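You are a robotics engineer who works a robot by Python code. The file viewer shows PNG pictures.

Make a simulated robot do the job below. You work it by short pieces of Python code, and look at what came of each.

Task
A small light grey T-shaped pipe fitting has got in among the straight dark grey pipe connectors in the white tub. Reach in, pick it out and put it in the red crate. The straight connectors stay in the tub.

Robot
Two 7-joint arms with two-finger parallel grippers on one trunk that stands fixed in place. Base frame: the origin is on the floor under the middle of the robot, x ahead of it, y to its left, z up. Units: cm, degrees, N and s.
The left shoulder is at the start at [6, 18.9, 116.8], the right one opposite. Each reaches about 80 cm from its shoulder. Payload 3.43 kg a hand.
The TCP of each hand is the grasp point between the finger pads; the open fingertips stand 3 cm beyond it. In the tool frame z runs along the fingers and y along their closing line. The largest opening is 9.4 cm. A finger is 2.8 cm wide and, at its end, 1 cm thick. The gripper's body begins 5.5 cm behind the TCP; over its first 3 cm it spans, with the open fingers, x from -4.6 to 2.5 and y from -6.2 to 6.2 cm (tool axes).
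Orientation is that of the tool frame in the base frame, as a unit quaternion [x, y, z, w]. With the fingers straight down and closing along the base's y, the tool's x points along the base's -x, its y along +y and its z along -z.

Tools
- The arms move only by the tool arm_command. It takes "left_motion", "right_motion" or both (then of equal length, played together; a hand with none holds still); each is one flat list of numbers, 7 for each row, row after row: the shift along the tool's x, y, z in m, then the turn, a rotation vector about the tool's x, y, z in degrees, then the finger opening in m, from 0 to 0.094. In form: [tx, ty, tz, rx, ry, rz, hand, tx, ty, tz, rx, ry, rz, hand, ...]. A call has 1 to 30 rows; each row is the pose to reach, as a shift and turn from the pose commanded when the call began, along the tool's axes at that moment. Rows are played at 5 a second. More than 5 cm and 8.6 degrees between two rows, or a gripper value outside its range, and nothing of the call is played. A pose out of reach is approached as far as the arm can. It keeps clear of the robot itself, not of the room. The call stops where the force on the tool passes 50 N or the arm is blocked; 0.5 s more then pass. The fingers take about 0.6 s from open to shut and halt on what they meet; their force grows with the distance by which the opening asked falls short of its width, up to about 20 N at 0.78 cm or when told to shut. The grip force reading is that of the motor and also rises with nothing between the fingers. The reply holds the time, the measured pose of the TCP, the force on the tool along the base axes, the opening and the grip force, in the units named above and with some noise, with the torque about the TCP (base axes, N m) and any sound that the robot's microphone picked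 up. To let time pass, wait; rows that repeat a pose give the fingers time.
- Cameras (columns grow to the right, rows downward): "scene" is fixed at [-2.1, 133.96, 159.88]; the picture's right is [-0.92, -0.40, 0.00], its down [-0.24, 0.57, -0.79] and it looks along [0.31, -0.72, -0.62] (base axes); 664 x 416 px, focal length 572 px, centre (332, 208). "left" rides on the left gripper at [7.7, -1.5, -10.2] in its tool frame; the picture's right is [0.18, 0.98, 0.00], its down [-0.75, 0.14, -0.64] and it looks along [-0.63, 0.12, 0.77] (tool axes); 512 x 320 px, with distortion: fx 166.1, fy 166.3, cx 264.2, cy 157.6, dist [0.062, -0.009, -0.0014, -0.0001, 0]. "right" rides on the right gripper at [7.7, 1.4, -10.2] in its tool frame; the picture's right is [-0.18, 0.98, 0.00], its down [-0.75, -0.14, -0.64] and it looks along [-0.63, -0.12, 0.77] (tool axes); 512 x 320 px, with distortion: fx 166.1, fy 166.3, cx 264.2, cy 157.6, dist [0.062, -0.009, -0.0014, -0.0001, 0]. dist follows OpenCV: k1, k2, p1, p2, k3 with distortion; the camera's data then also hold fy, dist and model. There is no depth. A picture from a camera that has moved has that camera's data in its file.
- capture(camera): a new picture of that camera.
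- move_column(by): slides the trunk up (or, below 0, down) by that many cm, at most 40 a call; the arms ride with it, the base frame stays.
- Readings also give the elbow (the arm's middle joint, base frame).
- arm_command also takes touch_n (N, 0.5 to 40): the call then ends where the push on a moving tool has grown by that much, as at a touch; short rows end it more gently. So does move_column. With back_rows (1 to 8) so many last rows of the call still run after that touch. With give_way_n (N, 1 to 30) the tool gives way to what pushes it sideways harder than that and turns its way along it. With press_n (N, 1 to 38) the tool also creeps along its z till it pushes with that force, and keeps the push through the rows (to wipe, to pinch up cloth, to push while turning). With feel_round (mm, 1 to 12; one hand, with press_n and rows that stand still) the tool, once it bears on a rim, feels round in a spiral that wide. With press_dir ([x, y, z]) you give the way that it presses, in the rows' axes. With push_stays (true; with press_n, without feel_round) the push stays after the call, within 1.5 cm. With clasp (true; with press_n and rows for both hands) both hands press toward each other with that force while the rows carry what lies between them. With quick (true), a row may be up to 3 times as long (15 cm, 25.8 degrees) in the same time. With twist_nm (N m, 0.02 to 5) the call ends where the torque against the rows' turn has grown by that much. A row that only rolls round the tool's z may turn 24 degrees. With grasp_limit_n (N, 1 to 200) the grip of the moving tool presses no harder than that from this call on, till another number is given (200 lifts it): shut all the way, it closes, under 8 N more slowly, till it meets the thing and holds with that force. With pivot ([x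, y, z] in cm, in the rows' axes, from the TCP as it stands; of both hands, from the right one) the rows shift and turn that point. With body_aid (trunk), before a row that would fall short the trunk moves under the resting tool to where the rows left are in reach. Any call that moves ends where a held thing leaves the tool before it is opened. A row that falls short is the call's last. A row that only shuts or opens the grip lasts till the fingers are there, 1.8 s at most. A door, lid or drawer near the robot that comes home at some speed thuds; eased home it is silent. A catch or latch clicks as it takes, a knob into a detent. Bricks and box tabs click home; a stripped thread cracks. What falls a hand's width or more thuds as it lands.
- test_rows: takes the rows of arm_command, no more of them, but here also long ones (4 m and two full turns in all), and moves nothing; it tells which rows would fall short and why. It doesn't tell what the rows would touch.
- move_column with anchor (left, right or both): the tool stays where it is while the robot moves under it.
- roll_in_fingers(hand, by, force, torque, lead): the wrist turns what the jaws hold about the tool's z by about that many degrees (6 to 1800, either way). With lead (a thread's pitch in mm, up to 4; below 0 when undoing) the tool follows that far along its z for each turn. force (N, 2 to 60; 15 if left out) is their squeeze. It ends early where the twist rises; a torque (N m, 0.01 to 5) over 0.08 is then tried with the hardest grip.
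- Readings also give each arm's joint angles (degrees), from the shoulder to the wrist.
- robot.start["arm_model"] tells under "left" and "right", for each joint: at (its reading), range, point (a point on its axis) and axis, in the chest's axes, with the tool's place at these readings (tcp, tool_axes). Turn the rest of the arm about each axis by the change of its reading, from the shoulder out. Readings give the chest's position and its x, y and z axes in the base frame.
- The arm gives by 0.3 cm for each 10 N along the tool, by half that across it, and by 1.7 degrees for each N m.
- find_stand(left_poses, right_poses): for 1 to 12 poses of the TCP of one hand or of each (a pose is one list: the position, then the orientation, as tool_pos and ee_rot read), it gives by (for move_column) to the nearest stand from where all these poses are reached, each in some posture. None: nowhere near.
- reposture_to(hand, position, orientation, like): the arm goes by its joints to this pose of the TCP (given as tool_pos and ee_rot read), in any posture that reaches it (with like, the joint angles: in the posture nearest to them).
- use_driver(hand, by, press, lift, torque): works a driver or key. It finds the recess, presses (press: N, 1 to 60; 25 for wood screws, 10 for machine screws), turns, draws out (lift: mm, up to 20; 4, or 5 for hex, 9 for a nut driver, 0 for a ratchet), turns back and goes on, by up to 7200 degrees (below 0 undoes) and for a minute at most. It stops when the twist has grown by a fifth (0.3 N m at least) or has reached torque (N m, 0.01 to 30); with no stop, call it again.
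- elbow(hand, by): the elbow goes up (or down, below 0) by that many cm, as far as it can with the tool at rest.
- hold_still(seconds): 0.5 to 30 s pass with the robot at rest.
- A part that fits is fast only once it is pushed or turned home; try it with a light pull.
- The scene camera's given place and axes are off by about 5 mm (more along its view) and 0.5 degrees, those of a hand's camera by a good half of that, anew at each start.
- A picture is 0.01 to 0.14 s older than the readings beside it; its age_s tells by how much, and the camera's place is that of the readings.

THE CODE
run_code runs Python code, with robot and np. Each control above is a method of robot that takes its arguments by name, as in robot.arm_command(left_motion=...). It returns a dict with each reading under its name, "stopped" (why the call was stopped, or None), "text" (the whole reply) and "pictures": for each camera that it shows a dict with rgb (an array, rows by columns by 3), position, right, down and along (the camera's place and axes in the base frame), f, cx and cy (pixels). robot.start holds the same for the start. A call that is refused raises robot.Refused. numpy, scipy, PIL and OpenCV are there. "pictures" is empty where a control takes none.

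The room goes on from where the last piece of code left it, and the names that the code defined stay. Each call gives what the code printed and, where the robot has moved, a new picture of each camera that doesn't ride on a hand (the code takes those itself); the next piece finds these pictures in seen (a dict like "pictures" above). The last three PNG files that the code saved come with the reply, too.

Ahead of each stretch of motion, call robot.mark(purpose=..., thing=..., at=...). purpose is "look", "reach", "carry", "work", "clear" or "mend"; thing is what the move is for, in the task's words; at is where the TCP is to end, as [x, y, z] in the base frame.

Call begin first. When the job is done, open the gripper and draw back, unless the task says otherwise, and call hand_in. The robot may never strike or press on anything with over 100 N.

Request:
begin()

```text
The code runs in /workdir/runs/start0.
t: 0.0
left_tool_pos: [26.14, 32.13, 97.3]
left_ee_rot: [0.0, 1.0, -0.001, -0.001]
left_contact_force: [-0.1, 0.1, 0.1]
left_ft_torque: [-0.01, 0.0, 0.0]
left_gripper_width: 9.4
left_grip_force: 0.1
left_joint angles: [33.2, -7.7, 50.1, 116.8, 0.0, 20.8, -33.2]
left_elbow: [15.48, 25.19, 141.86]
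right_tool_pos: [40.64, 8.0, 97.07]
right_ee_rot: [0.0, 1.0, -0.001, 0.0]
right_contact_force: [0.5, 0.0, 0.3]
right_ft_torque: [0.02, -0.01, 0.0]
right_gripper_width: 9.42
right_grip_force: 0.1
right_joint angles: [-37.8, 34.3, 19.8, 86.6, 0.0, 39.4, 37.8]
right_elbow: [25.1, -4.29, 136.47]
trunk travel left (down, up): [-74.0, 25.0]
chest position: [0.23, 0.14, 116.84]
chest axes: [[1.0, 0.0, -0.0011], [0.0, 1.0, -0.0012], [0.0011, 0.0012, 1.0]]
at 0 s; pictures: scene
```

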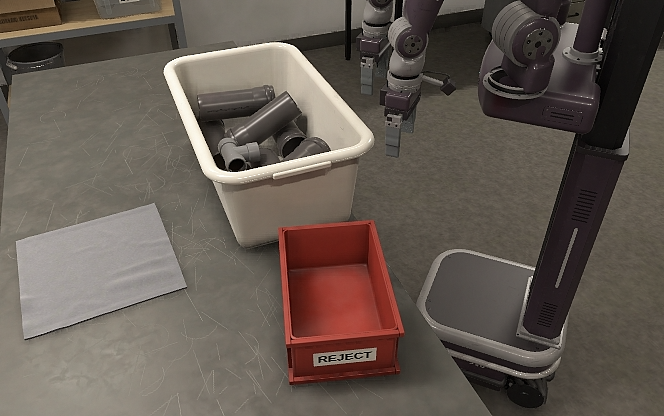

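```python
from PIL import Image
import cv2
print(robot.start.keys())
print(robot.start['arm_model'])
pics={}
for c in ['scene','left','right']:
    r=robot.capture(camera=c)
    p=r['pictures'][c]
    pics[c]=p
    print(c,{k:v for k,v in p.items() if k!='rgb'})
im=Image.fromarray(pics['scene']['rgb'])
im.crop((150,30,400,260)).resize((1250,1150),Image.BICUBIC).save('s.png')
Image.fromarray(pics['left']['rgb']).resize((1024,640),Image.BICUBIC).save('l.png')
Image.fromarray(pics['right']['rgb']).resize((1024,640),Image.BICUBIC).save('r.png')
```

```text
dict_keys(['stopped', 'text', 't', 'left_tool_pos', 'left_ee_rot', 'left_contact_force', 'left_ft_torque', 'left_gripper_width', 'left_grip_force', 'left_joint angles', 'left_elbow', 'right_tool_pos', 'right_ee_rot', 'right_contact_force', 'right_ft_torque', 'right_gripper_width', 'right_grip_force', 'right_joint angles', 'right_elbow', 'trunk travel left (down, up)', 'chest position', 'chest axes', 'pictures', 'arm_model'])
{'left': {'at': [33.19, -7.72, 50.1, 116.8, -0.03, 20.82, -33.16], 'range': [[-129.0, 129.0], [-18.0, 155.0], [-26.0, 95.0], [2.0, 147.0], [-164.0, 164.0], [-115.0, 55.0], [-172.0, 172.0]], 'point': [[5.89, 18.76, -9.93], [5.88, 18.75, 0.07], [4.07, 17.56, 15.8], [15.16, 24.81, 25.21], [20.46, 28.28, 18.36], [25.95, 31.88, 1.18], [25.95, 31.89, -5.82]], 'axis': [[-0.0011, -0.0012, 1.0], [-0.5474, 0.8368, 0.0004], [-0.5474, 0.8368, 0.0004], [-0.5474, 0.8368, 0.0004], [-0.2984, -0.1956, 0.9342], [-0.547, 0.8371, 0.0006], [-0.0009, -0.0013, 1.0]], 'slides': [False, False, False, False, False, False, False], 'tcp': [25.97, 31.9, -19.32], 'tool_axes': [[-1.0, 0.0, -0.0009], [0.0, 1.0, 0.0013], [0.0009, 0.0013, -1.0]]}, 'right': {'at': [-37.8, 34.28, 19.78, 86.57, 0.01, 39.36, 37.78], 'range': [[-129.0, 129.0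], [-18.0, 155.0], [-26.0, 95.0], [2.0, 147.0], [-164.0, 164.0], [-115.0, 55.0], [-172.0, 172.0]], 'point': [[5.89, -19.01, -9.98], [5.88, -19.02, 0.02], [12.93, -13.55, 13.16], [24.68, -4.44, 19.69], [31.15, 0.58, 15.21], [40.38, 7.75, 1.01], [40.39, 7.76, -5.99]], 'axis': [[0.0011, 0.0012, -1.0], [-0.6129, 0.7902, 0.0003], [-0.6129, 0.7902, 0.0003], [-0.6129, 0.7902, 0.0003], [0.5021, 0.3897, -0.7721], [-0.6128, 0.7903, 0.0004], [0.0012, 0.0014, -1.0]], 'slides': [False, False, False, False, False, False, False], 'tcp': [40.4, 7.77, -19.49], 'tool_axes': [[-1.0, -0.0002, -0.0012], [-0.0002, 1.0, 0.0014], [0.0012, 0.0014, -1.0]]}}
scene {'position': array([ -2.1 , 133.96, 159.88]), 'right': array([-0.9187, -0.3951,  0.    ]), 'down': array([-0.2445,  0.5686, -0.7854]), 'along': array([ 0.3103, -0.7215, -0.619 ]), 'f': 571.5, 'cx': 332.0, 'cy': 208.0, 'age_s': 0.059}
left {'position': array([ 18.52,  30.74, 107.43]), 'right': array([-0.1822,  0.9833, -0.0011]), 'down': array([0.7547, 0.1406, 0.6409]), 'along': array([ 0.6303,  0.1159, -0.7676]), 'f': 166.1, 'cx': 264.2, 'cy': 157.6, 'fy': 166.3, 'dist': array([ 0.062 , -0.009 , -0.0014, -0.0001,  0.    ]), 'model': 'radial', 'age_s': 0.034}
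right {'position': array([ 32.83,   9.36, 107.33]), 'right': array([ 0.1839,  0.9829, -0.0016]), 'down': array([ 0.7535, -0.14  ,  0.6423]), 'along': array([ 0.6311, -0.1193, -0.7665]), 'f': 166.1, 'cx': 264.2, 'cy': 157.6, 'fy': 166.3, 'dist': array([ 0.062 , -0.009 , -0.0014, -0.0001,  0.    ]), 'model': 'radial', 'age_s': 0.033}
at 0 s; pictures: s.png, l.png, r.png
```

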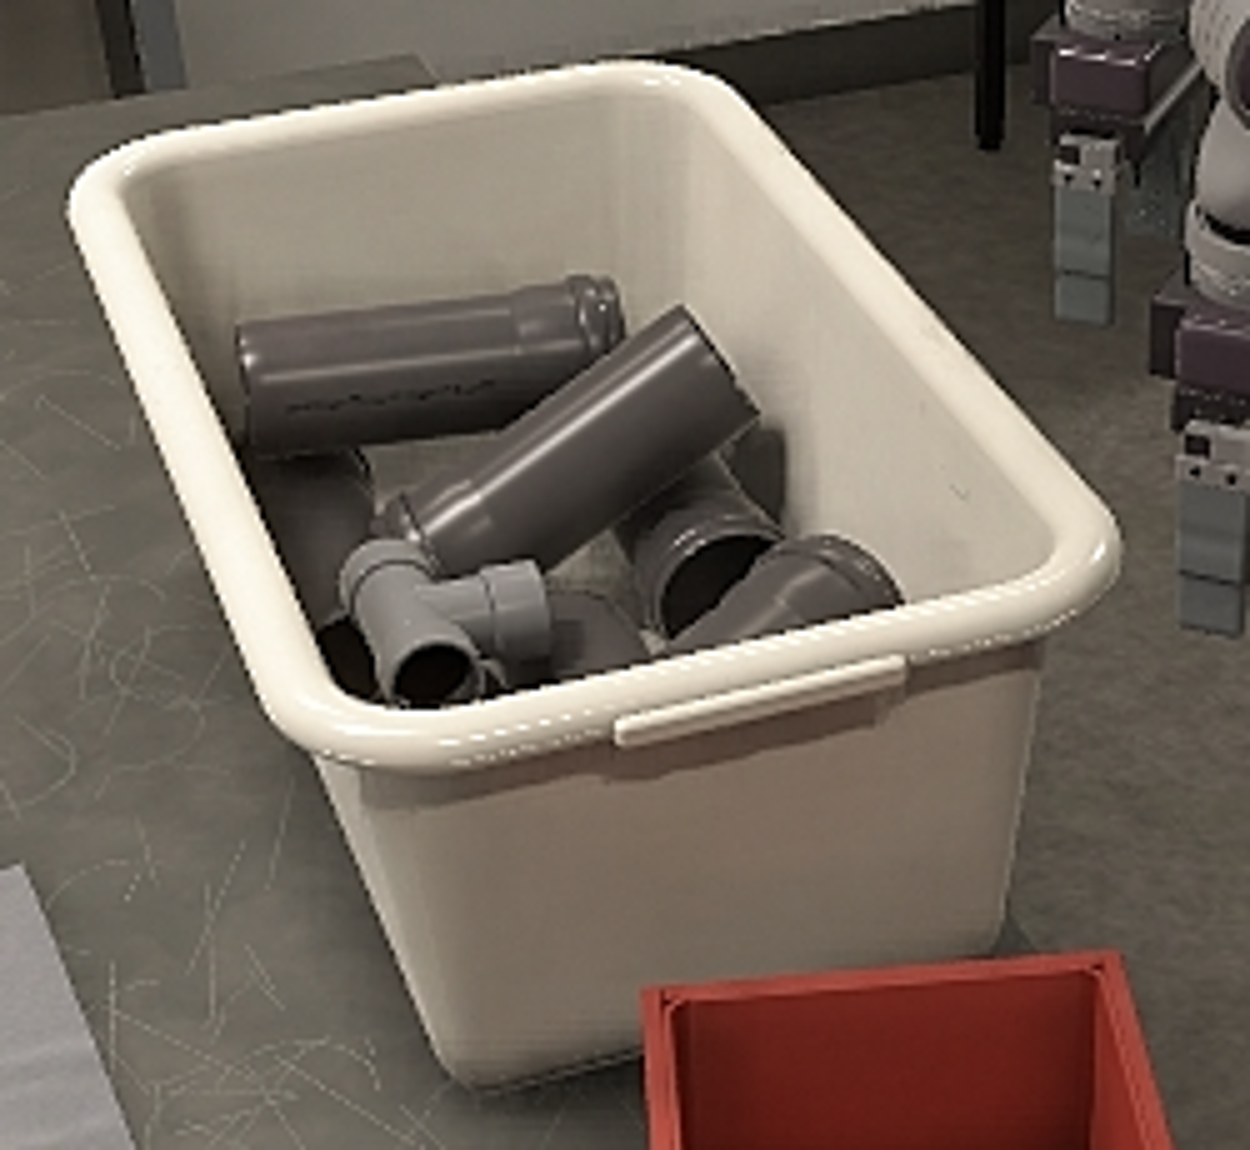

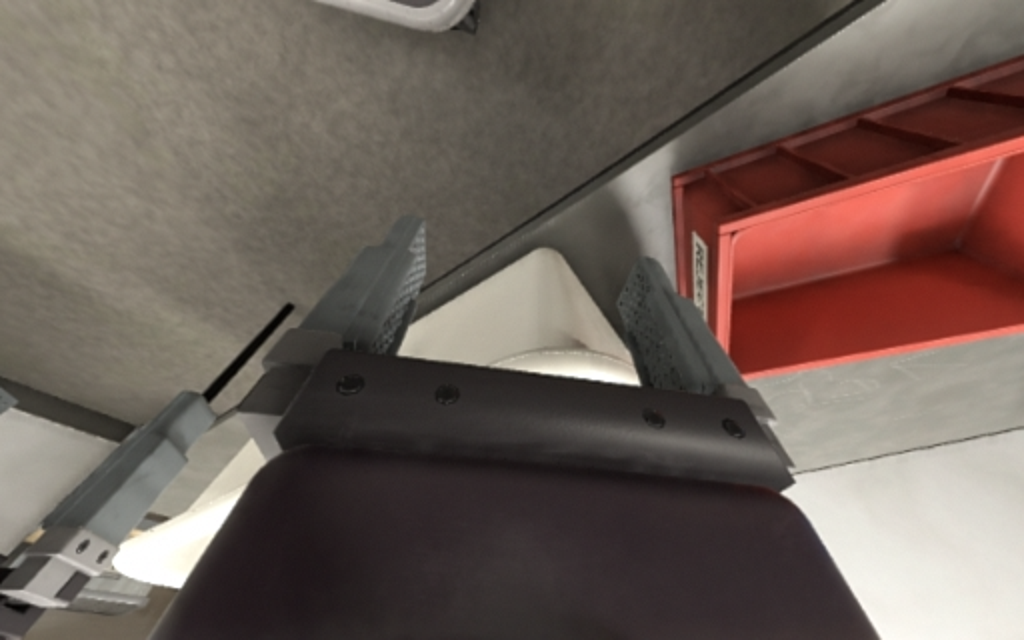

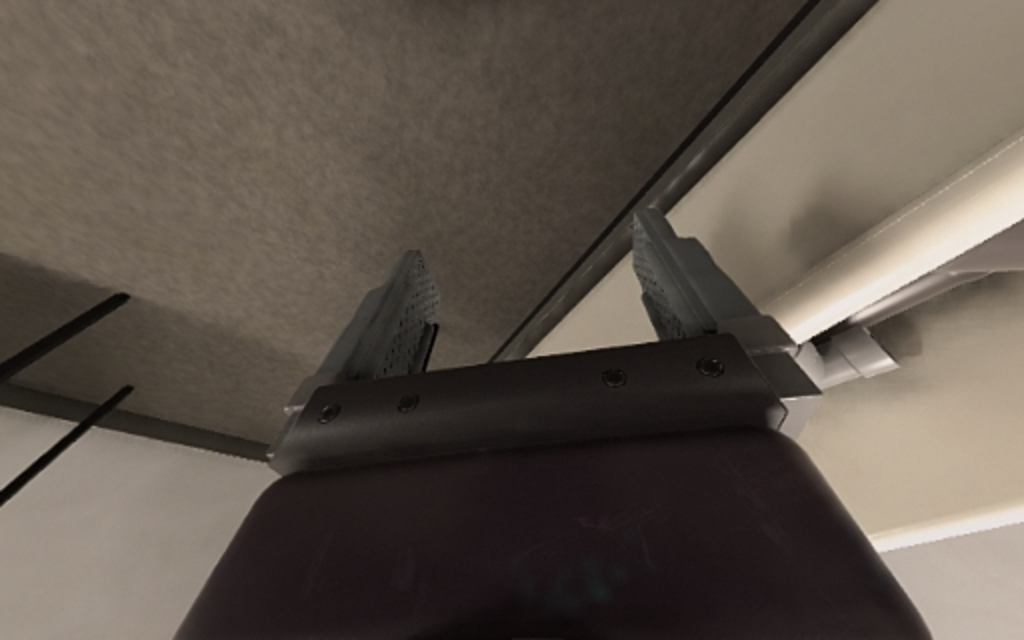

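```python
from scipy.spatial.transform import Rotation as Rot
def ray(p,u,v):
    if 'dist' in p:
        K=np.array([[p['f'],0,p['cx']],[0,p['fy'],p['cy']],[0,0,1]])
        xy=cv2.undistortPointsIter(np.array([[[u,v]]],float),K,np.array(p['dist']),None,None,(cv2.TERM_CRITERIA_COUNT|cv2.TERM_CRITERIA_EPS,100,1e-9))[0,0]
    else:
        xy=[(u-p['cx'])/p['f'],(v-p['cy'])/p['f']]
    d=p['right']*xy[0]+p['down']*xy[1]+p['along']
    return np.array(p['position'],float),d/np.linalg.norm(d)
def proj(p,X):
    X=np.atleast_2d(np.array(X,float))-p['position']
    c=np.stack([X@p['right'],X@p['down'],X@p['along']],1)
    if 'dist' in p:
        K=np.array([[p['f'],0,p['cx']],[0,p['fy'],p['cy']],[0,0,1]])
        return cv2.projectPoints(c,np.zeros(3),np.zeros(3),K,np.array(p['dist']))[0][:,0]
    return np.stack([p['cx']+p['f']*c[:,0]/c[:,2],p['cy']+p['f']*c[:,1]/c[:,2]],1)
def tri(rs):
    A=np.zeros((3,3));b=np.zeros(3)
    for o,d in rs:
        M=np.eye(3)-np.outer(d,d);A+=M;b+=M@o
    X=np.linalg.solve(A,b)
    return X,[np.linalg.norm(np.cross(X-o,d)) for o,d in rs]
def atz(p,u,v,z):
    o,d=ray(p,u,v);return o+d*(z-o[2])/d[2]
def zoom(p,box,s,name,grid=10):
    from PIL import ImageDraw
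    im=Image.fromarray(p['rgb'] if isinstance(p,dict) else p).crop(box).resize(((box[2]-box[0])*s,(box[3]-box[1])*s),Image.BICUBIC)
    d=ImageDraw.Draw(im)
    for u in range((box[0]//grid+1)*grid,box[2],grid):
        x=(u-box[0]+.5)*s; d.line([(x,0),(x,8)],fill=(0,255,0)); d.text((x+2,8),str(u),fill=(0,255,0))
    for v in range((box[1]//grid+1)*grid,box[3],grid):
        y=(v-box[1]+.5)*s; d.line([(0,y),(8,y)],fill=(0,255,0)); d.text((10,y-4),str(v),fill=(0,255,0))
    im.save(name); return im
zoom(pics['scene'],(200,120,290,190),14,'s.png')
zoom(pics['right'],(380,130,490,220),11,'r.png')
zoom(pics['scene'],(260,200,420,400),6,'c.png')
```

```text
at 0 s; pictures: s.png, r.png, c.png
```

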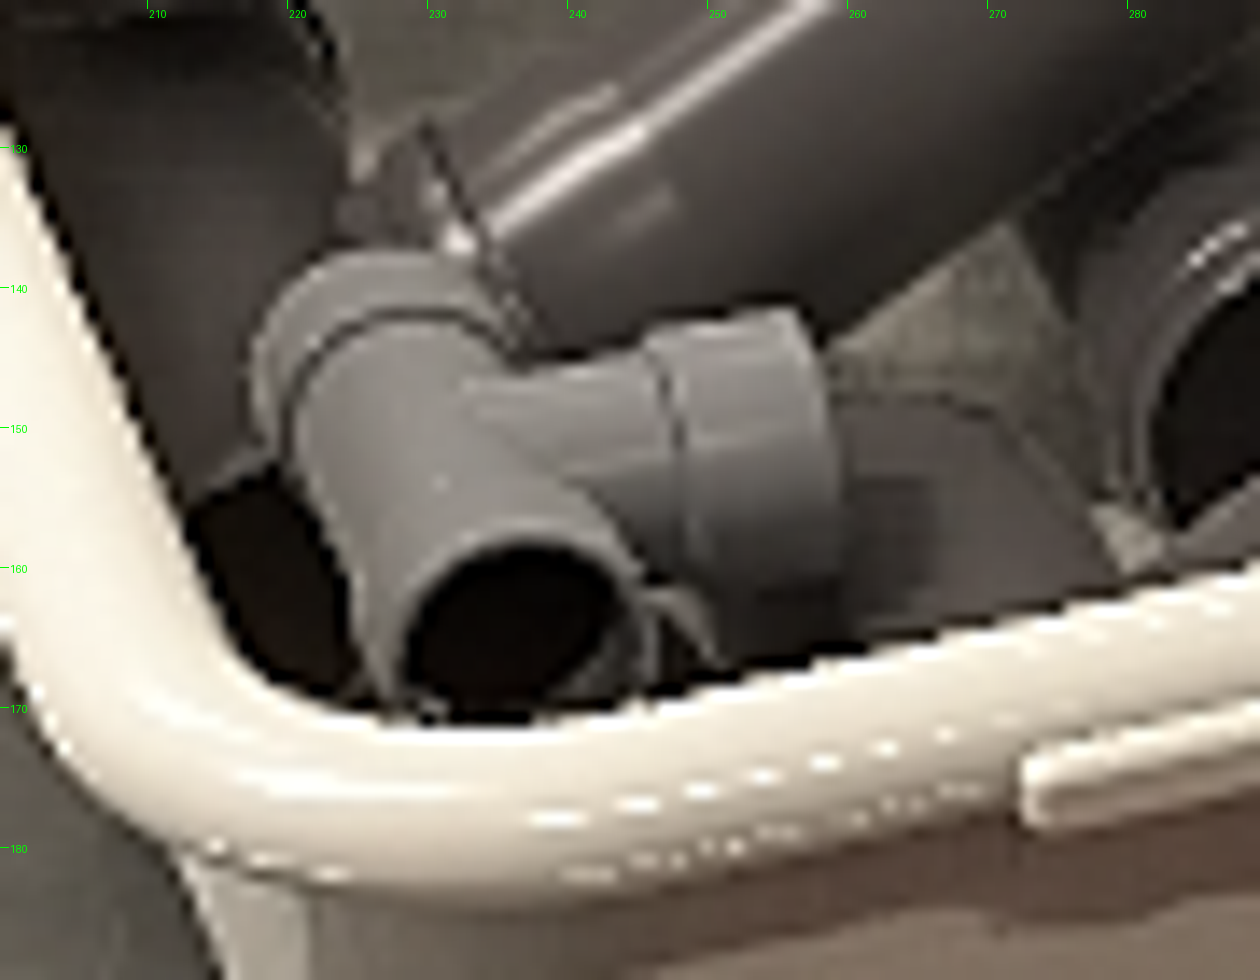

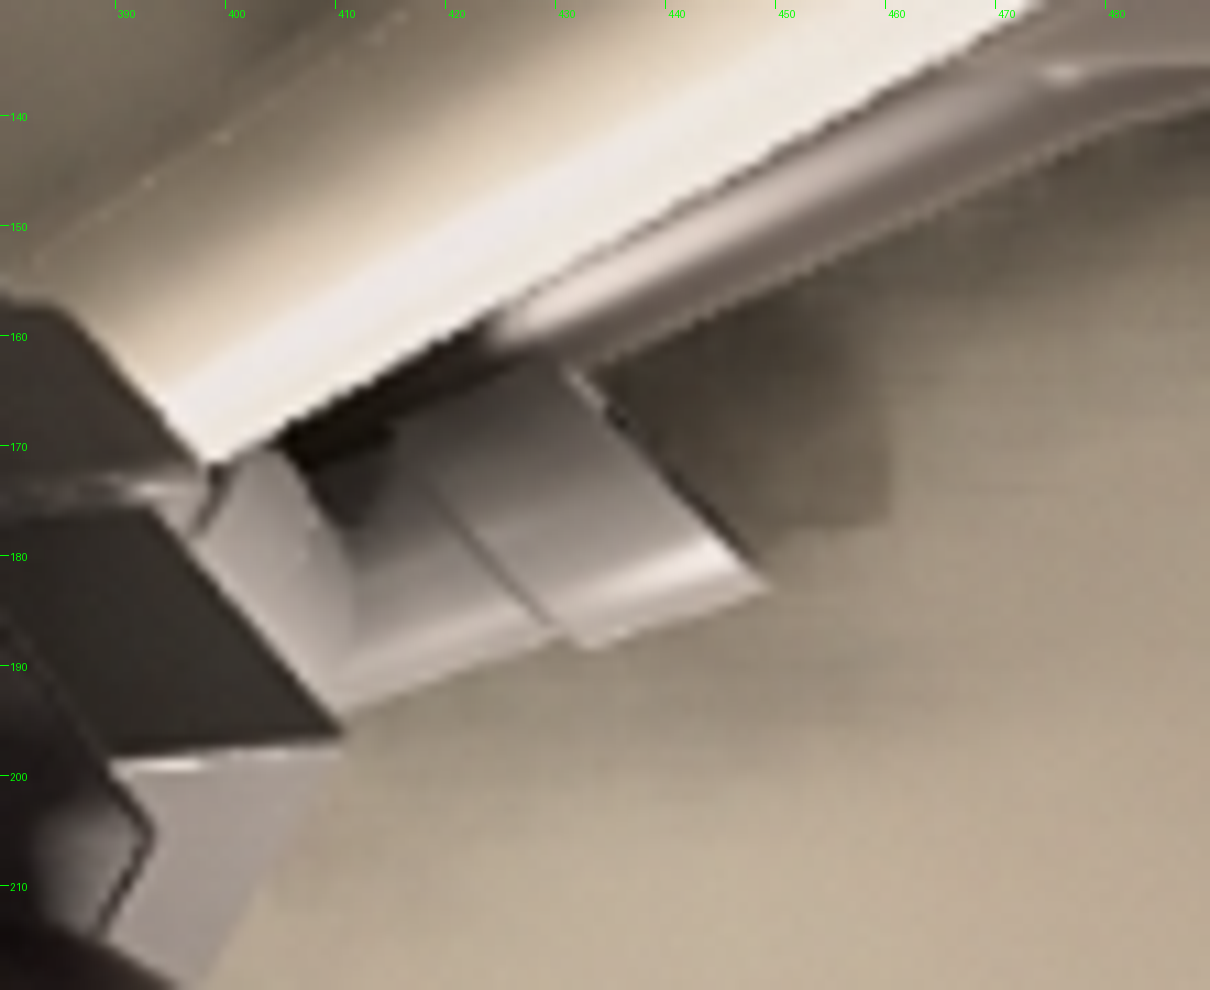

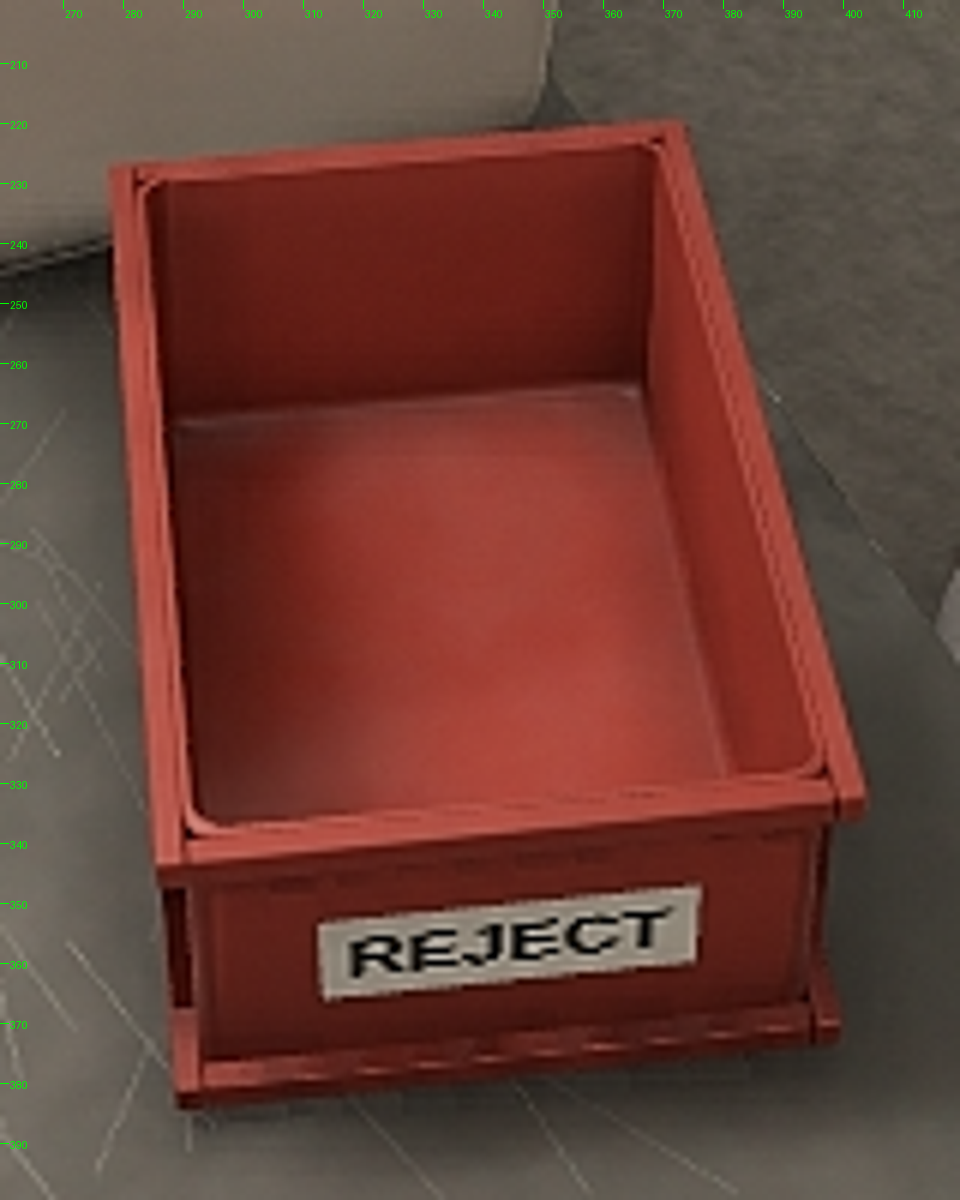

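```python
S,L,R=pics['scene'],pics['left'],pics['right']
print('crate corner',tri([ray(S,373,220),ray(L,360,113)]))
print('branch end',tri([ray(S,257.5,151),ray(R,438,172.5)]))
print('branch step',tri([ray(S,248,153),ray(R,422,178)]))
for z in [84,85,86,87,88,89,90]:
    c=[atz(S,*uv,z) for uv in [(373,220),(277.5,227),(285,343),(403,332)]]
    print(z,np.round(c,1).tolist(),[round(np.linalg.norm(c[i]-c[(i+1)%4]),1) for i in range(4)])
for z in [72,74,75,76,78]:
    print(z,atz(S,288.5,384,z),atz(S,399,372.5,z),atz(L,337,88,z))
```

```text
crate corner (array([26.4754601 , 46.27780137, 84.41804562]), [np.float64(0.15407646452962231), np.float64(0.15407646452962986)])
branch end (array([59.6427349 , 34.93614678, 85.97194586]), [np.float64(0.2937613762092685), np.float64(0.2937613762092559)])
branch step (array([62.61198466, 34.59024589, 84.46135026]), [np.float64(0.27618342955195585), np.float64(0.2761834295519356)])
84 [[26.5, 45.9, 84.0], [43.7, 55.8, 84.0], [28.8, 81.6, 84.0], [11.7, 71.7, 84.0]] [np.float64(19.9), np.float64(29.9), np.float64(19.8), np.float64(29.8)]
85 [[26.1, 47.0, 85.0], [43.1, 56.8, 85.0], [28.4, 82.3, 85.0], [11.5, 72.6, 85.0]] [np.float64(19.7), np.float64(29.5), np.float64(19.6), np.float64(29.4)]
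86 [[25.7, 48.2, 86.0], [42.5, 57.8, 86.0], [28.0, 83.0, 86.0], [11.3, 73.4, 86.0]] [np.float64(19.4), np.float64(29.1), np.float64(19.3), np.float64(29.0)]
87 [[25.3, 49.3, 87.0], [41.9, 58.8, 87.0], [27.6, 83.7, 87.0], [11.1, 74.2, 87.0]] [np.float64(19.1), np.float64(28.7), np.float64(19.0), np.float64(28.7)]
88 [[25.0, 50.5, 88.0], [41.3, 59.9, 88.0], [27.2, 84.4, 88.0], [10.9, 75.0, 88.0]] [np.float64(18.9), np.float64(28.3), np.float64(18.8), np.float64(28.3)]
89 [[24.6, 51.7, 89.0], [40.7, 60.9, 89.0], [26.8, 85.1, 89.0], [10.8, 75.8, 89.0]] [np.float64(18.6), np.float64(27.9), np.float64(18.5), np.float64(27.9)]
90 [[24.2, 52.8, 90.0], [40.1, 61.9, 90.0], [26.4, 85.8, 90.0], [10.6, 76.7, 90.0]] [np.float64(18.3), np.float64(27.5), np.float64(18.3), np.float64(27.5)]
72 [29.02806621 81.2528166  72.        ] [11.6496828  71.13305339 72.        ] [26.8888415  47.25374232 72.        ]
74 [28.31964413 82.45234285 74.        ] [11.3367633  72.56288831 74.        ] [26.41642595 46.32155252 74.        ]
75 [27.96543309 83.05210597 75.        ] [11.18030355 73.27780577 75.        ] [26.18021817 45.85545762 75.        ]
76 [27.61122205 83.6518691  76.        ] [11.0238438  73.99272324 76.        ] [25.9440104  45.38936272 76.        ]
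78 [26.90279997 84.85139535 78.        ] [10.7109243  75.42255816 78.        ] [25.47159484 44.45717292 78.        ]
at 0 s; pictures: none, as the robot has not moved
```

```python
print('tub bottom',atz(S,243,248,72),atz(S,350,219,72), atz(L,272,124,72))
# rim centre line in scene picture (corner intersections approx)
rimS=[(166,62),(287,41),(378,148),(213,184)]
for z in [92,94,96,98]:
    c=[atz(S,*uv,z) for uv in rimS]
    print(z,np.round(c,1).tolist(),[round(np.linalg.norm(c[i]-c[(i+1)%4]),1) for i in range(4)])
    # right cam: near rim pts and far rim pts
    a,b=c[1],c[2]; n=np.array([-(b-a)[1],(b-a)[0],0]); n/=np.linalg.norm(n)
    print('  near rim',[round((atz(R,u,v,z)-a)@n,1) for u,v in [(400,163),(450,135),(500,102)]])
    a,b=c[2],c[3]; n=np.array([-(b-a)[1],(b-a)[0],0]); n/=np.linalg.norm(n)
    print('  end rim',[round((atz(R,u,v,z)-a)@n,1) for u,v in [(440,271),(510,256)]],[atz(R,u,v,z).round(1) for u,v in [(440,271),(510,256)]])
zoom(S,(150,30,400,260),5,'s.png')
```

```text
tub bottom [54.7841071  53.09470056 72.        ] [36.24110948 33.76204558 72.        ] [37.08334962 36.01974034 72.        ]
92 [[101.7, 11.9, 92.0], [77.0, -15.3, 92.0], [31.0, 31.1, 92.0], [57.2, 57.2, 92.0]] [np.float64(36.7), np.float64(65.3), np.float64(36.9), np.float64(63.4)]
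  near rim [np.float64(-7.1), np.float64(-7.2), np.float64(-6.7)]
  end rim [np.float64(-32.7), np.float64(-20.5)] [array([88.6, 42.3, 92. ]), array([80.2, 51.1, 92. ])]
94 [[98.6, 15.5, 94.0], [74.7, -10.9, 94.0], [30.1, 34.1, 94.0], [55.4, 59.4, 94.0]] [np.float64(35.7), np.float64(63.4), np.float64(35.8), np.float64(61.6)]
  near rim [np.float64(-2.9), np.float64(-3.0), np.float64(-2.6)]
  end rim [np.float64(-33.4), np.float64(-22.8)] [array([81.3, 38. , 94. ]), array([74. , 45.7, 94. ])]
96 [[95.6, 19.1, 96.0], [72.4, -6.5, 96.0], [29.1, 37.2, 96.0], [53.7, 61.7, 96.0]] [np.float64(34.6), np.float64(61.5), np.float64(34.7), np.float64(59.7)]
  near rim [np.float64(1.3), np.float64(1.2), np.float64(1.6)]
  end rim [np.float64(-34.2), np.float64(-25.2)] [array([74. , 33.7, 96. ]), array([67.8, 40.2, 96. ])]
98 [[92.5, 22.7, 98.0], [70.0, -2.1, 98.0], [28.1, 40.2, 98.0], [51.9, 63.9, 98.0]] [np.float64(33.5), np.float64(59.6), np.float64(33.6), np.float64(57.8)]
  near rim [np.float64(5.5), np.float64(5.4), np.float64(5.7)]
  end rim [np.float64(-34.9), np.float64(-27.5)] [array([66.8, 29.4, 98. ]), array([61.7, 34.8, 98. ])]
at 0 s; pictures: s.png
```

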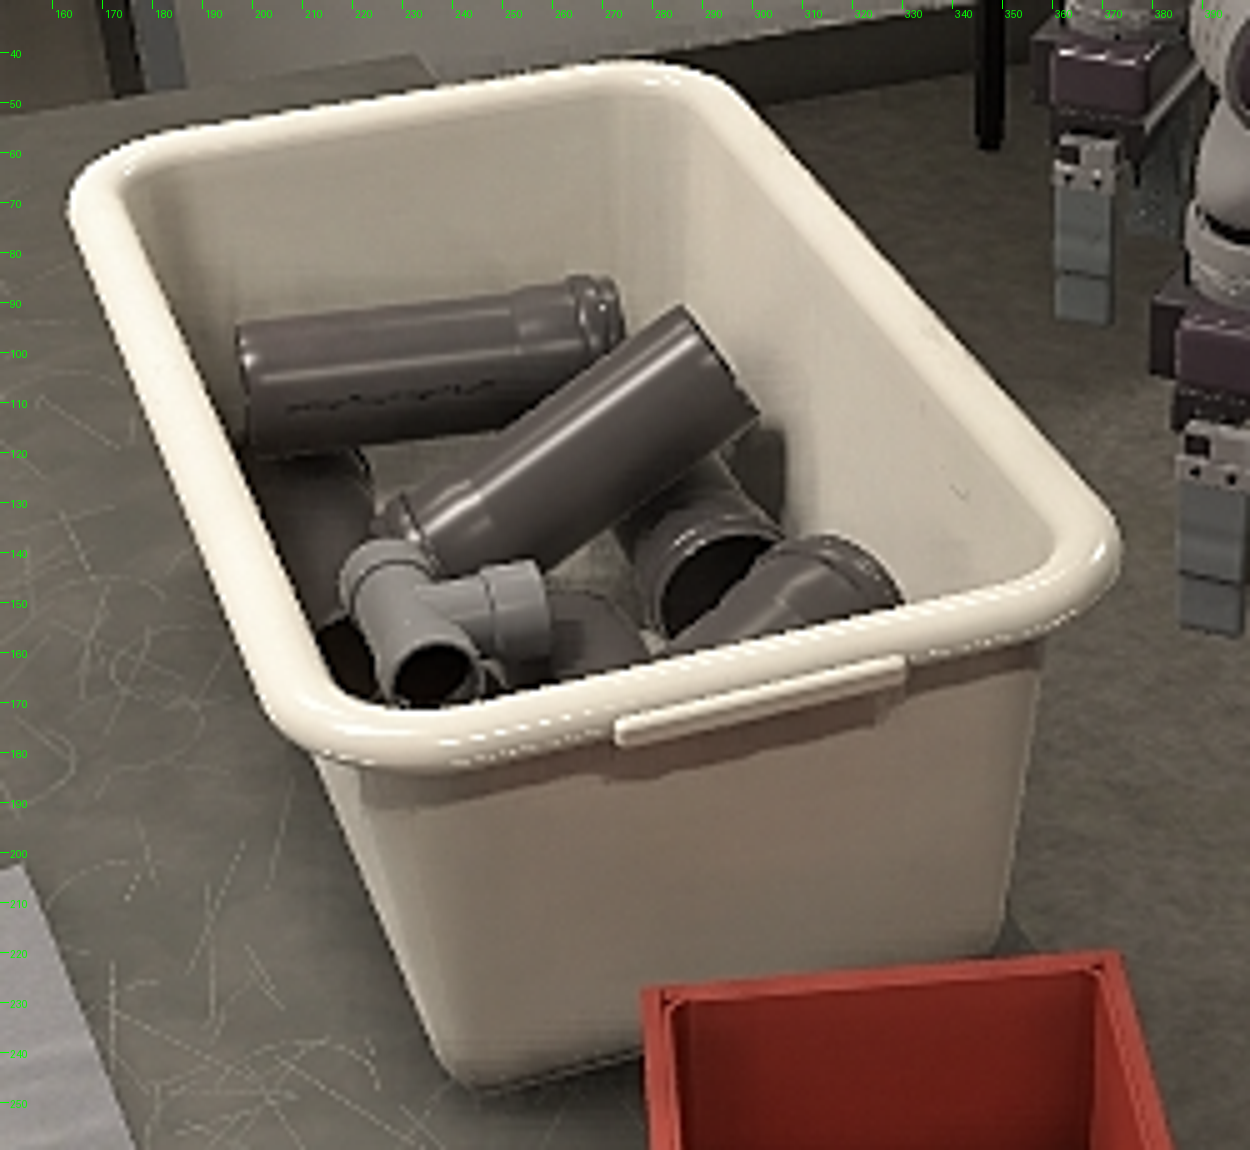

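```python
from scipy.optimize import least_squares
from PIL import ImageDraw
def zs(pts,u0,v0,s): return np.array([[u0+x/s-.5,v0+y/s-.5] for x,y in pts])
th=np.linspace(0,2*np.pi,361)
def circles(q):
    C=q[:3];M=Rot.from_rotvec(q[3:6]).as_matrix();a,b,n=M[:,0],M[:,1],M[:,2]
    r,rs,Lp,Ls1,Ls2,Lb1,Lb2=q[6:13]
    def c(o,e1,e2,rr): return o+rr*(np.outer(np.cos(th),e1)+np.outer(np.sin(th),e2))
    return dict(plain=c(C+a*Lp,b,n,r),sstep=c(C-a*Ls1,b,n,r),sstepo=c(C-a*Ls1,b,n,rs),send=c(C-a*Ls2,b,n,rs),bstep=c(C+b*Lb1,a,n,r),bstepo=c(C+b*Lb1,a,n,rs),bend=c(C+b*Lb2,a,n,rs))
obs=[(S,'plain',zs([(385,680),(400,615),(450,555),(520,530),(590,540),(640,580),(657,640),(645,690)],200,120,14)),
(S,'sstep',zs([(288,440),(303,377),(347,333),(410,316),(470,326),(508,353)],200,120,14)),
(S,'send',zs([(250,385),(265,325),(310,275),(380,250),(440,257)],200,120,14)),
(S,'bstepo',zs([(645,328),(660,355),(678,410),(690,480),(694,540)],200,120,14)),
(S,'bend',zs([(790,310),(815,360),(835,440),(842,520),(838,570)],200,120,14)),
(R,'bend',zs([(770,590),(690,505),(610,415),(565,370)],380,130,11)),
(R,'bstepo',zs([(590,650),(555,620),(490,555),(425,485)],380,130,11))]
def res(q,obs):
    cs=circles(q);out=[]
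    for p,k,pts in obs:
        P=proj(p,cs[k])
        A=P[:-1];D=P[1:]-A
        for x in pts:
            t=np.clip(((x-A)*D).sum(1)/((D*D).sum(1)+1e-12),0,1)
            out.append(np.linalg.norm(A+t[:,None]*D-x,axis=1).min())
    out+= [(q[7]-q[6]-0.3)*3,(q[10]-q[9]-(q[12]-q[11]))*1,(q[8]-q[10])*0.2,(q[12]-q[10])*0.2]
    return np.array(out)
a0=np.array([-.6,.8,0]);b0=np.array([-.8,-.6,0])
best=[]
rng=np.random.default_rng(0)
for i in range(8):
    q0=np.r_[np.array([65,37.5,85])+rng.normal(0,.7,3),(Rot.from_rotvec(rng.normal(0,.15,3))*Rot.from_matrix(np.c_[a0,b0,np.cross(a0,b0)])).as_rotvec(),2.3,2.6,6,3.5,6,3.5,6]
    s=least_squares(res,q0,args=(obs,),max_nfev=100)
    M=Rot.from_rotvec(s.x[3:6]).as_matrix()
    print(round(s.cost,2),s.x[:3].round(1),M[:,0].round(2),M[:,1].round(2),s.x[6:].round(2))
    best.append((s.cost,s.x))
q=min(best,key=lambda t:t[0])[1]
def overlay(p,box,s,name,q,extra=None):
    im=zoom(p,box,s,name);d=ImageDraw.Draw(im)
    cs=list(circles(q).values())+(extra or [])
    for c in cs:
        P=(proj(p,c)-np.array(box[:2])+.5)*s
        d.line([tuple(x) for x in P],fill=(255,255,0))
    im.save(name)
overlay(S,(200,120,290,190),12,'s.png',q);overlay(R,(360,130,490,220),8,'r.png',q)
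```

```text
55.71 [64.3 38.6 84.8] [-0.74  0.67 -0.04] [-0.67 -0.73  0.16] [2.26 2.01 2.53 4.34 6.9  4.02 6.15]
55.71 [64.3 38.6 84.8] [-0.74  0.67 -0.04] [-0.67 -0.73  0.16] [2.26 2.01 2.53 4.34 6.9  4.02 6.15]
55.71 [64.3 38.6 84.8] [-0.74  0.67 -0.04] [-0.67 -0.73  0.16] [2.26 2.01 2.53 4.33 6.89 4.02 6.15]
55.71 [64.3 38.6 84.8] [-0.74  0.67 -0.04] [-0.67 -0.73  0.16] [2.26 2.01 2.54 4.33 6.88 4.02 6.15]
55.71 [64.3 38.6 84.8] [-0.74  0.67 -0.04] [-0.67 -0.73  0.16] [2.26 2.01 2.54 4.33 6.88 4.02 6.15]
55.71 [64.3 38.6 84.8] [-0.74  0.67 -0.04] [-0.67 -0.73  0.16] [2.26 2.01 2.53 4.34 6.9  4.02 6.15]
55.71 [64.3 38.6 84.8] [-0.74  0.67 -0.04] [-0.67 -0.73  0.16] [2.26 2.01 2.53 4.34 6.9  4.02 6.15]
55.71 [64.3 38.6 84.8] [-0.74  0.67 -0.04] [-0.67 -0.73  0.16] [2.26 2.01 2.53 4.34 6.9  4.02 6.15]
at 0 s; pictures: s.png, r.png
```

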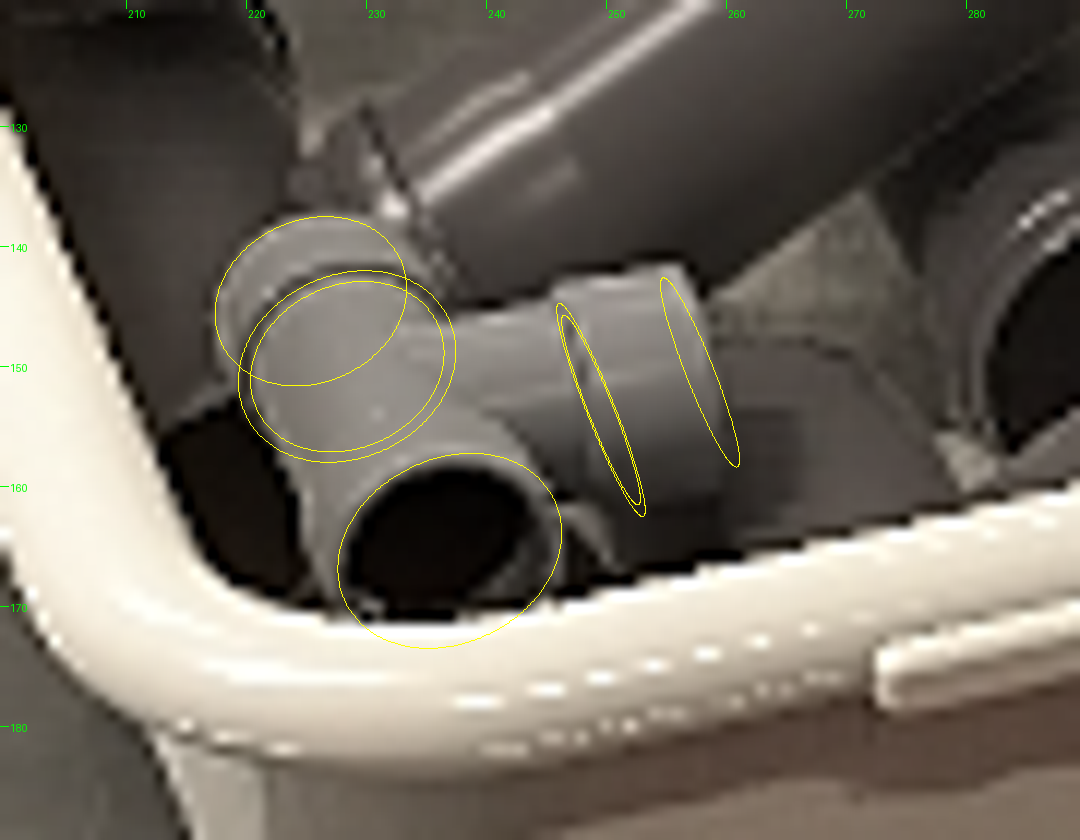

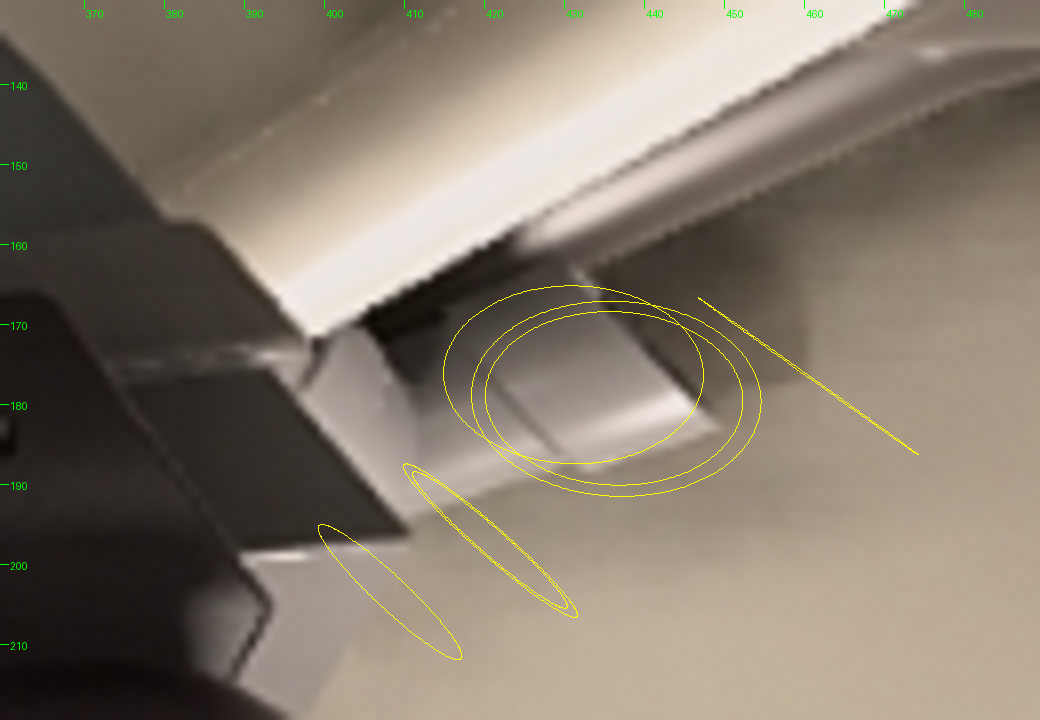

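```python
def circles(q):
    C=q[:3];M=Rot.from_rotvec(q[3:6]).as_matrix();a,b,n=M[:,0],M[:,1],M[:,2]
    r,rs,Lp,Ls1,Ls2,Lb1,Lb2=q[6:13]
    def c(o,e1,e2,rr): return o+rr*(np.outer(np.cos(th),e1)+np.outer(np.sin(th),e2))
    return dict(plain=c(C+a*Lp,b,n,rs),pstepo=c(C+a*(Lp-Ls2+Ls1),b,n,rs),sstep=c(C-a*Ls1,b,n,r),sstepo=c(C-a*Ls1,b,n,rs),send=c(C-a*Ls2,b,n,rs),bstep=c(C+b*Lb1,a,n,r),bstepo=c(C+b*Lb1,a,n,rs),bend=c(C+b*Lb2,a,n,rs))
obs=obs[:5]+[(R,'plain',obs[5][2]),(R,'pstepo',obs[6][2])]
best=[]
for i in range(5):
    q0=np.r_[np.array([66,35,84])+rng.normal(0,.7,3),(Rot.from_rotvec(rng.normal(0,.15,3))*Rot.from_matrix(np.c_[a0,b0,np.cross(a0,b0)])).as_rotvec(),2.3,2.6,6,3.5,6,3.5,6]
    s=least_squares(res,q0,args=(obs,),max_nfev=100)
    M=Rot.from_rotvec(s.x[3:6]).as_matrix()
    print(round(s.cost,2),s.x[:3].round(1),M[:,0].round(2),M[:,1].round(2),s.x[6:].round(2))
    best.append((s.cost,s.x))
q=min(best,key=lambda t:t[0])[1]
overlay(S,(200,120,290,190),12,'s.png',q);overlay(R,(360,130,490,220),8,'r.png',q)
```

```text
2.33 [68.1 34.1 82.4] [-0.68  0.72  0.1 ] [-0.73 -0.68 -0.05] [2.27 2.44 6.69 2.78 5.49 3.96 6.6 ]
2.33 [68.1 34.1 82.4] [-0.68  0.72  0.1 ] [-0.73 -0.68 -0.05] [2.27 2.44 6.69 2.78 5.49 3.96 6.6 ]
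53.57 [67.9 34.5 82.9] [-0.71  0.71  0.05] [-0.71 -0.7  -0.11] [ 2.75  2.54  6.36  8.92 11.42  3.97  6.66]
77.44 [66.1 36.6 84.2] [-0.72  0.67 -0.18] [-0.68 -0.73  0.02] [1.69 2.47 3.93 4.46 7.49 4.48 6.32]
58.25 [68.1 34.3 82.8] [-0.7   0.71  0.06] [-0.72 -0.7  -0.03] [ 2.68  2.57  6.68  8.91 11.77  4.81  7.43]
at 0 s; pictures: s.png, r.png
```

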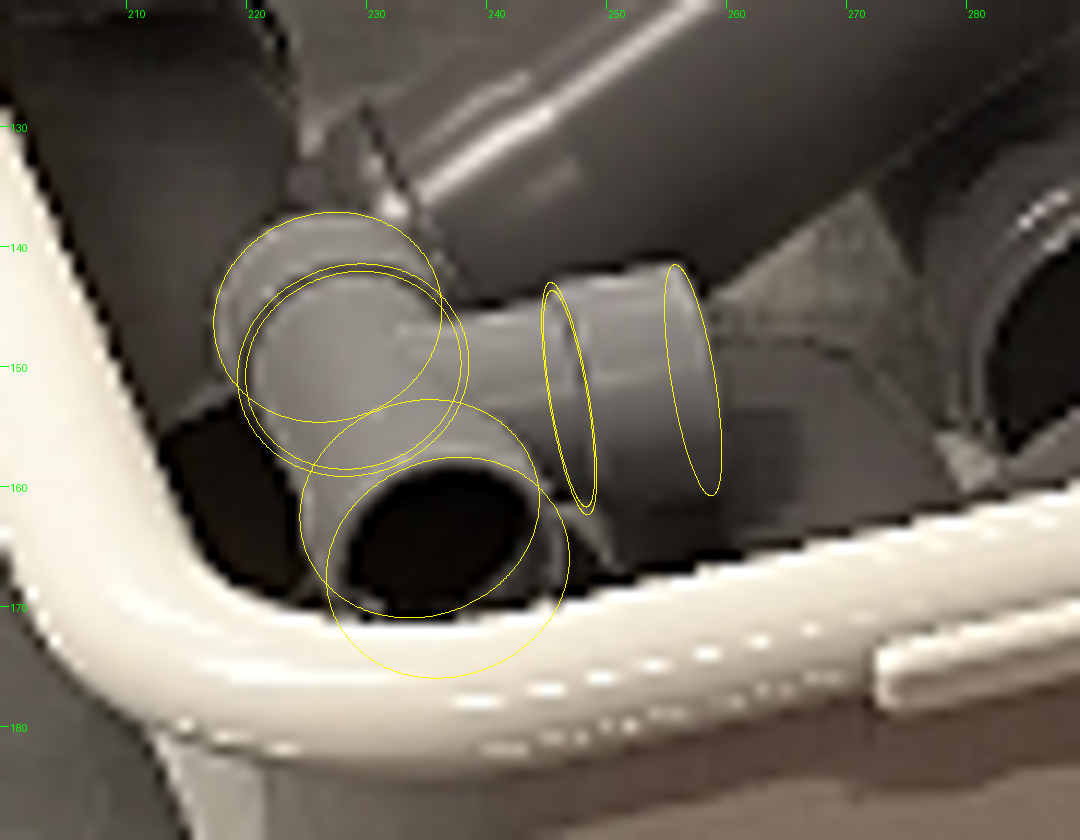

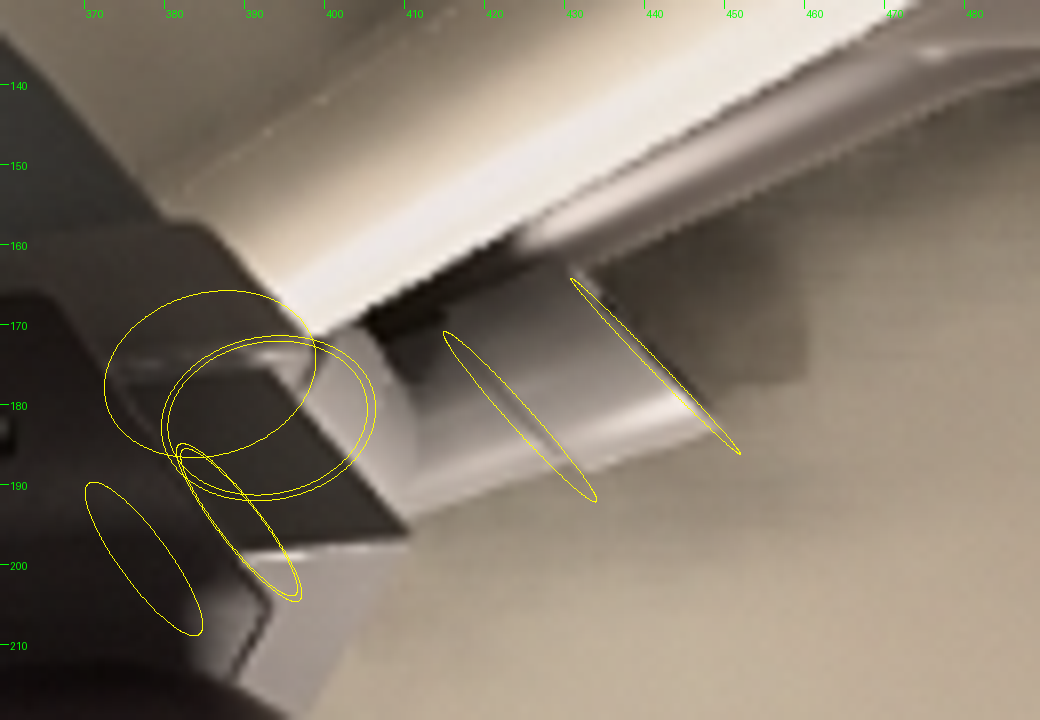

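```python
from scipy.spatial.transform import Slerp
def toolR(yaw,lean=0,az=0):
    R0=Rot.from_euler('z',yaw,degrees=True)*Rot.from_quat([0,1,0,0])
    d=np.array([np.cos(np.radians(az)),np.sin(np.radians(az)),0])
    return Rot.from_rotvec(np.cross([0,0,-1],d)*np.radians(lean))*R0
def rows(p0,R0,poses):
    out=[]
    for p,Rr,w in poses:
        out+=list(R0.inv().apply(np.array(p)-p0)/100)+list((R0.inv()*Rr).as_rotvec(degrees=True))+[w/100]
    return [float(x) for x in out]
def bez(P,t):
    P=[np.array(x,float) for x in P]
    while len(P)>1: P=[(1-t)*P[i]+t*P[i+1] for i in range(len(P)-1)]
    return P[0]
def along(pts,n):
    pts=np.array(pts);s=np.r_[0,np.cumsum(np.linalg.norm(np.diff(pts,axis=0),axis=1))]
    u=np.arange(1,n+1)/n; e=0.75*(0.5-0.5*np.cos(np.pi*u))+0.25*u
    return np.stack([np.interp(e*s[-1],s,pts[:,k]) for k in range(3)],1),e
def state(r): return np.array(r['left_tool_pos']),Rot.from_quat(r['left_ee_rot'])
p0,R0=state(robot.start)
Rg=toolR(43,15,30)
hover=np.array([61.8,29.2,97.0])
P,e=along([bez([p0,p0+[0,0,13],[52,29,112],hover],t) for t in np.linspace(0,1,200)],16)
sl=Slerp([0,1],Rot.concatenate([R0,Rg]))
poses=[(p,sl(t),9.4) for p,t in zip(P,e)]
print(P.round(1))
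m1=rows(p0,R0,poses)
print(robot.test_rows(left_motion=rows(p0,R0,poses+[([64.2,30.5,82.5],Rg,9.4),([62,30,104],Rg,9.4),([45,50,104],toolR(40,5,40),9.4),([27.7,63.8,100],toolR(30),9.4),([27.7,63.8,76],toolR(30),9.4)]))['text'])
```

```text
[[ 26.2  32.1  98.3]
 [ 26.5  32.1  99.9]
 [ 27.5  32.  102. ]
 [ 29.3  31.8 104. ]
 [ 32.   31.5 105.8]
 [ 35.3  31.1 107. ]
 [ 39.1  30.7 107.6]
 [ 43.   30.3 107.6]
 [ 46.9  30.  107. ]
 [ 50.6  29.7 105.8]
 [ 53.8  29.5 104.3]
 [ 56.5  29.3 102.6]
 [ 58.7  29.2 100.8]
 [ 60.2  29.2  99.1]
 [ 61.2  29.2  97.8]
 [ 61.8  29.2  97. ]]
every row is in reach
at 0 s; pictures: scene
```

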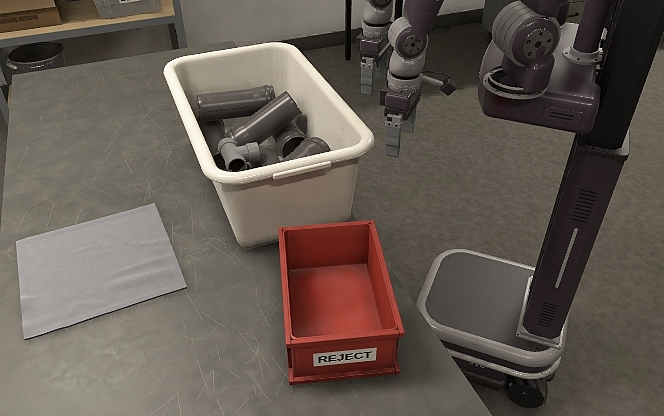

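```python
robot.mark(purpose="reach",thing="light grey T-shaped pipe fitting",at=hover.tolist())
r=robot.arm_command(left_motion=m1)
print(r['text'])
L1=robot.capture(camera='left')['pictures']['left']
Image.fromarray(L1['rgb']).resize((1280,800),Image.BICUBIC).save('l.png')
c=proj(L1,q[:3])[0];print(c)
box=(int(c[0])-80,int(c[1])-80,int(c[0])+80,int(c[1])+50)
overlay(L1,box,7,'l2.png',q)
```

```text
t: 4.4
left_tool_pos: [61.66, 29.15, 97.12]
left_ee_rot: [-0.364, 0.922, 0.019, 0.131]
left_contact_force: [0.2, -0.4, 0.1]
left_ft_torque: [0.01, -0.01, 0.03]
left_gripper_width: 9.4
left_grip_force: 0.0
left_joint angles: [8.3, 47.1, 21.0, 59.2, -8.7, 38.8, 40.8]
left_elbow: [33.44, 23.12, 130.56]
right_tool_pos: [40.62, 7.99, 97.08]
right_ee_rot: [0.0, 1.0, -0.001, 0.0]
right_contact_force: [0.3, -0.5, -0.4]
right_ft_torque: [-0.01, 0.01, 0.02]
right_gripper_width: 9.42
right_grip_force: 0.0
right_joint angles: [-37.9, 31.8, 25.5, 82.9, -0.1, 39.9, 38.0]
right_elbow: [24.57, -4.54, 136.28]
left joints allow a turn about the tool's z of: [210.0, -130.0]
trunk travel left (down, up): [-74.0, 25.0]
chest position: [0.32, 0.08, 117.14]
chest axes: [[1.0, 0.0, -0.0021], [0.0, 1.0, -0.001], [0.0021, 0.001, 1.0]]
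[261.25976889 111.07828826]
at 4 s; pictures: scene, l.png, l2.png
```

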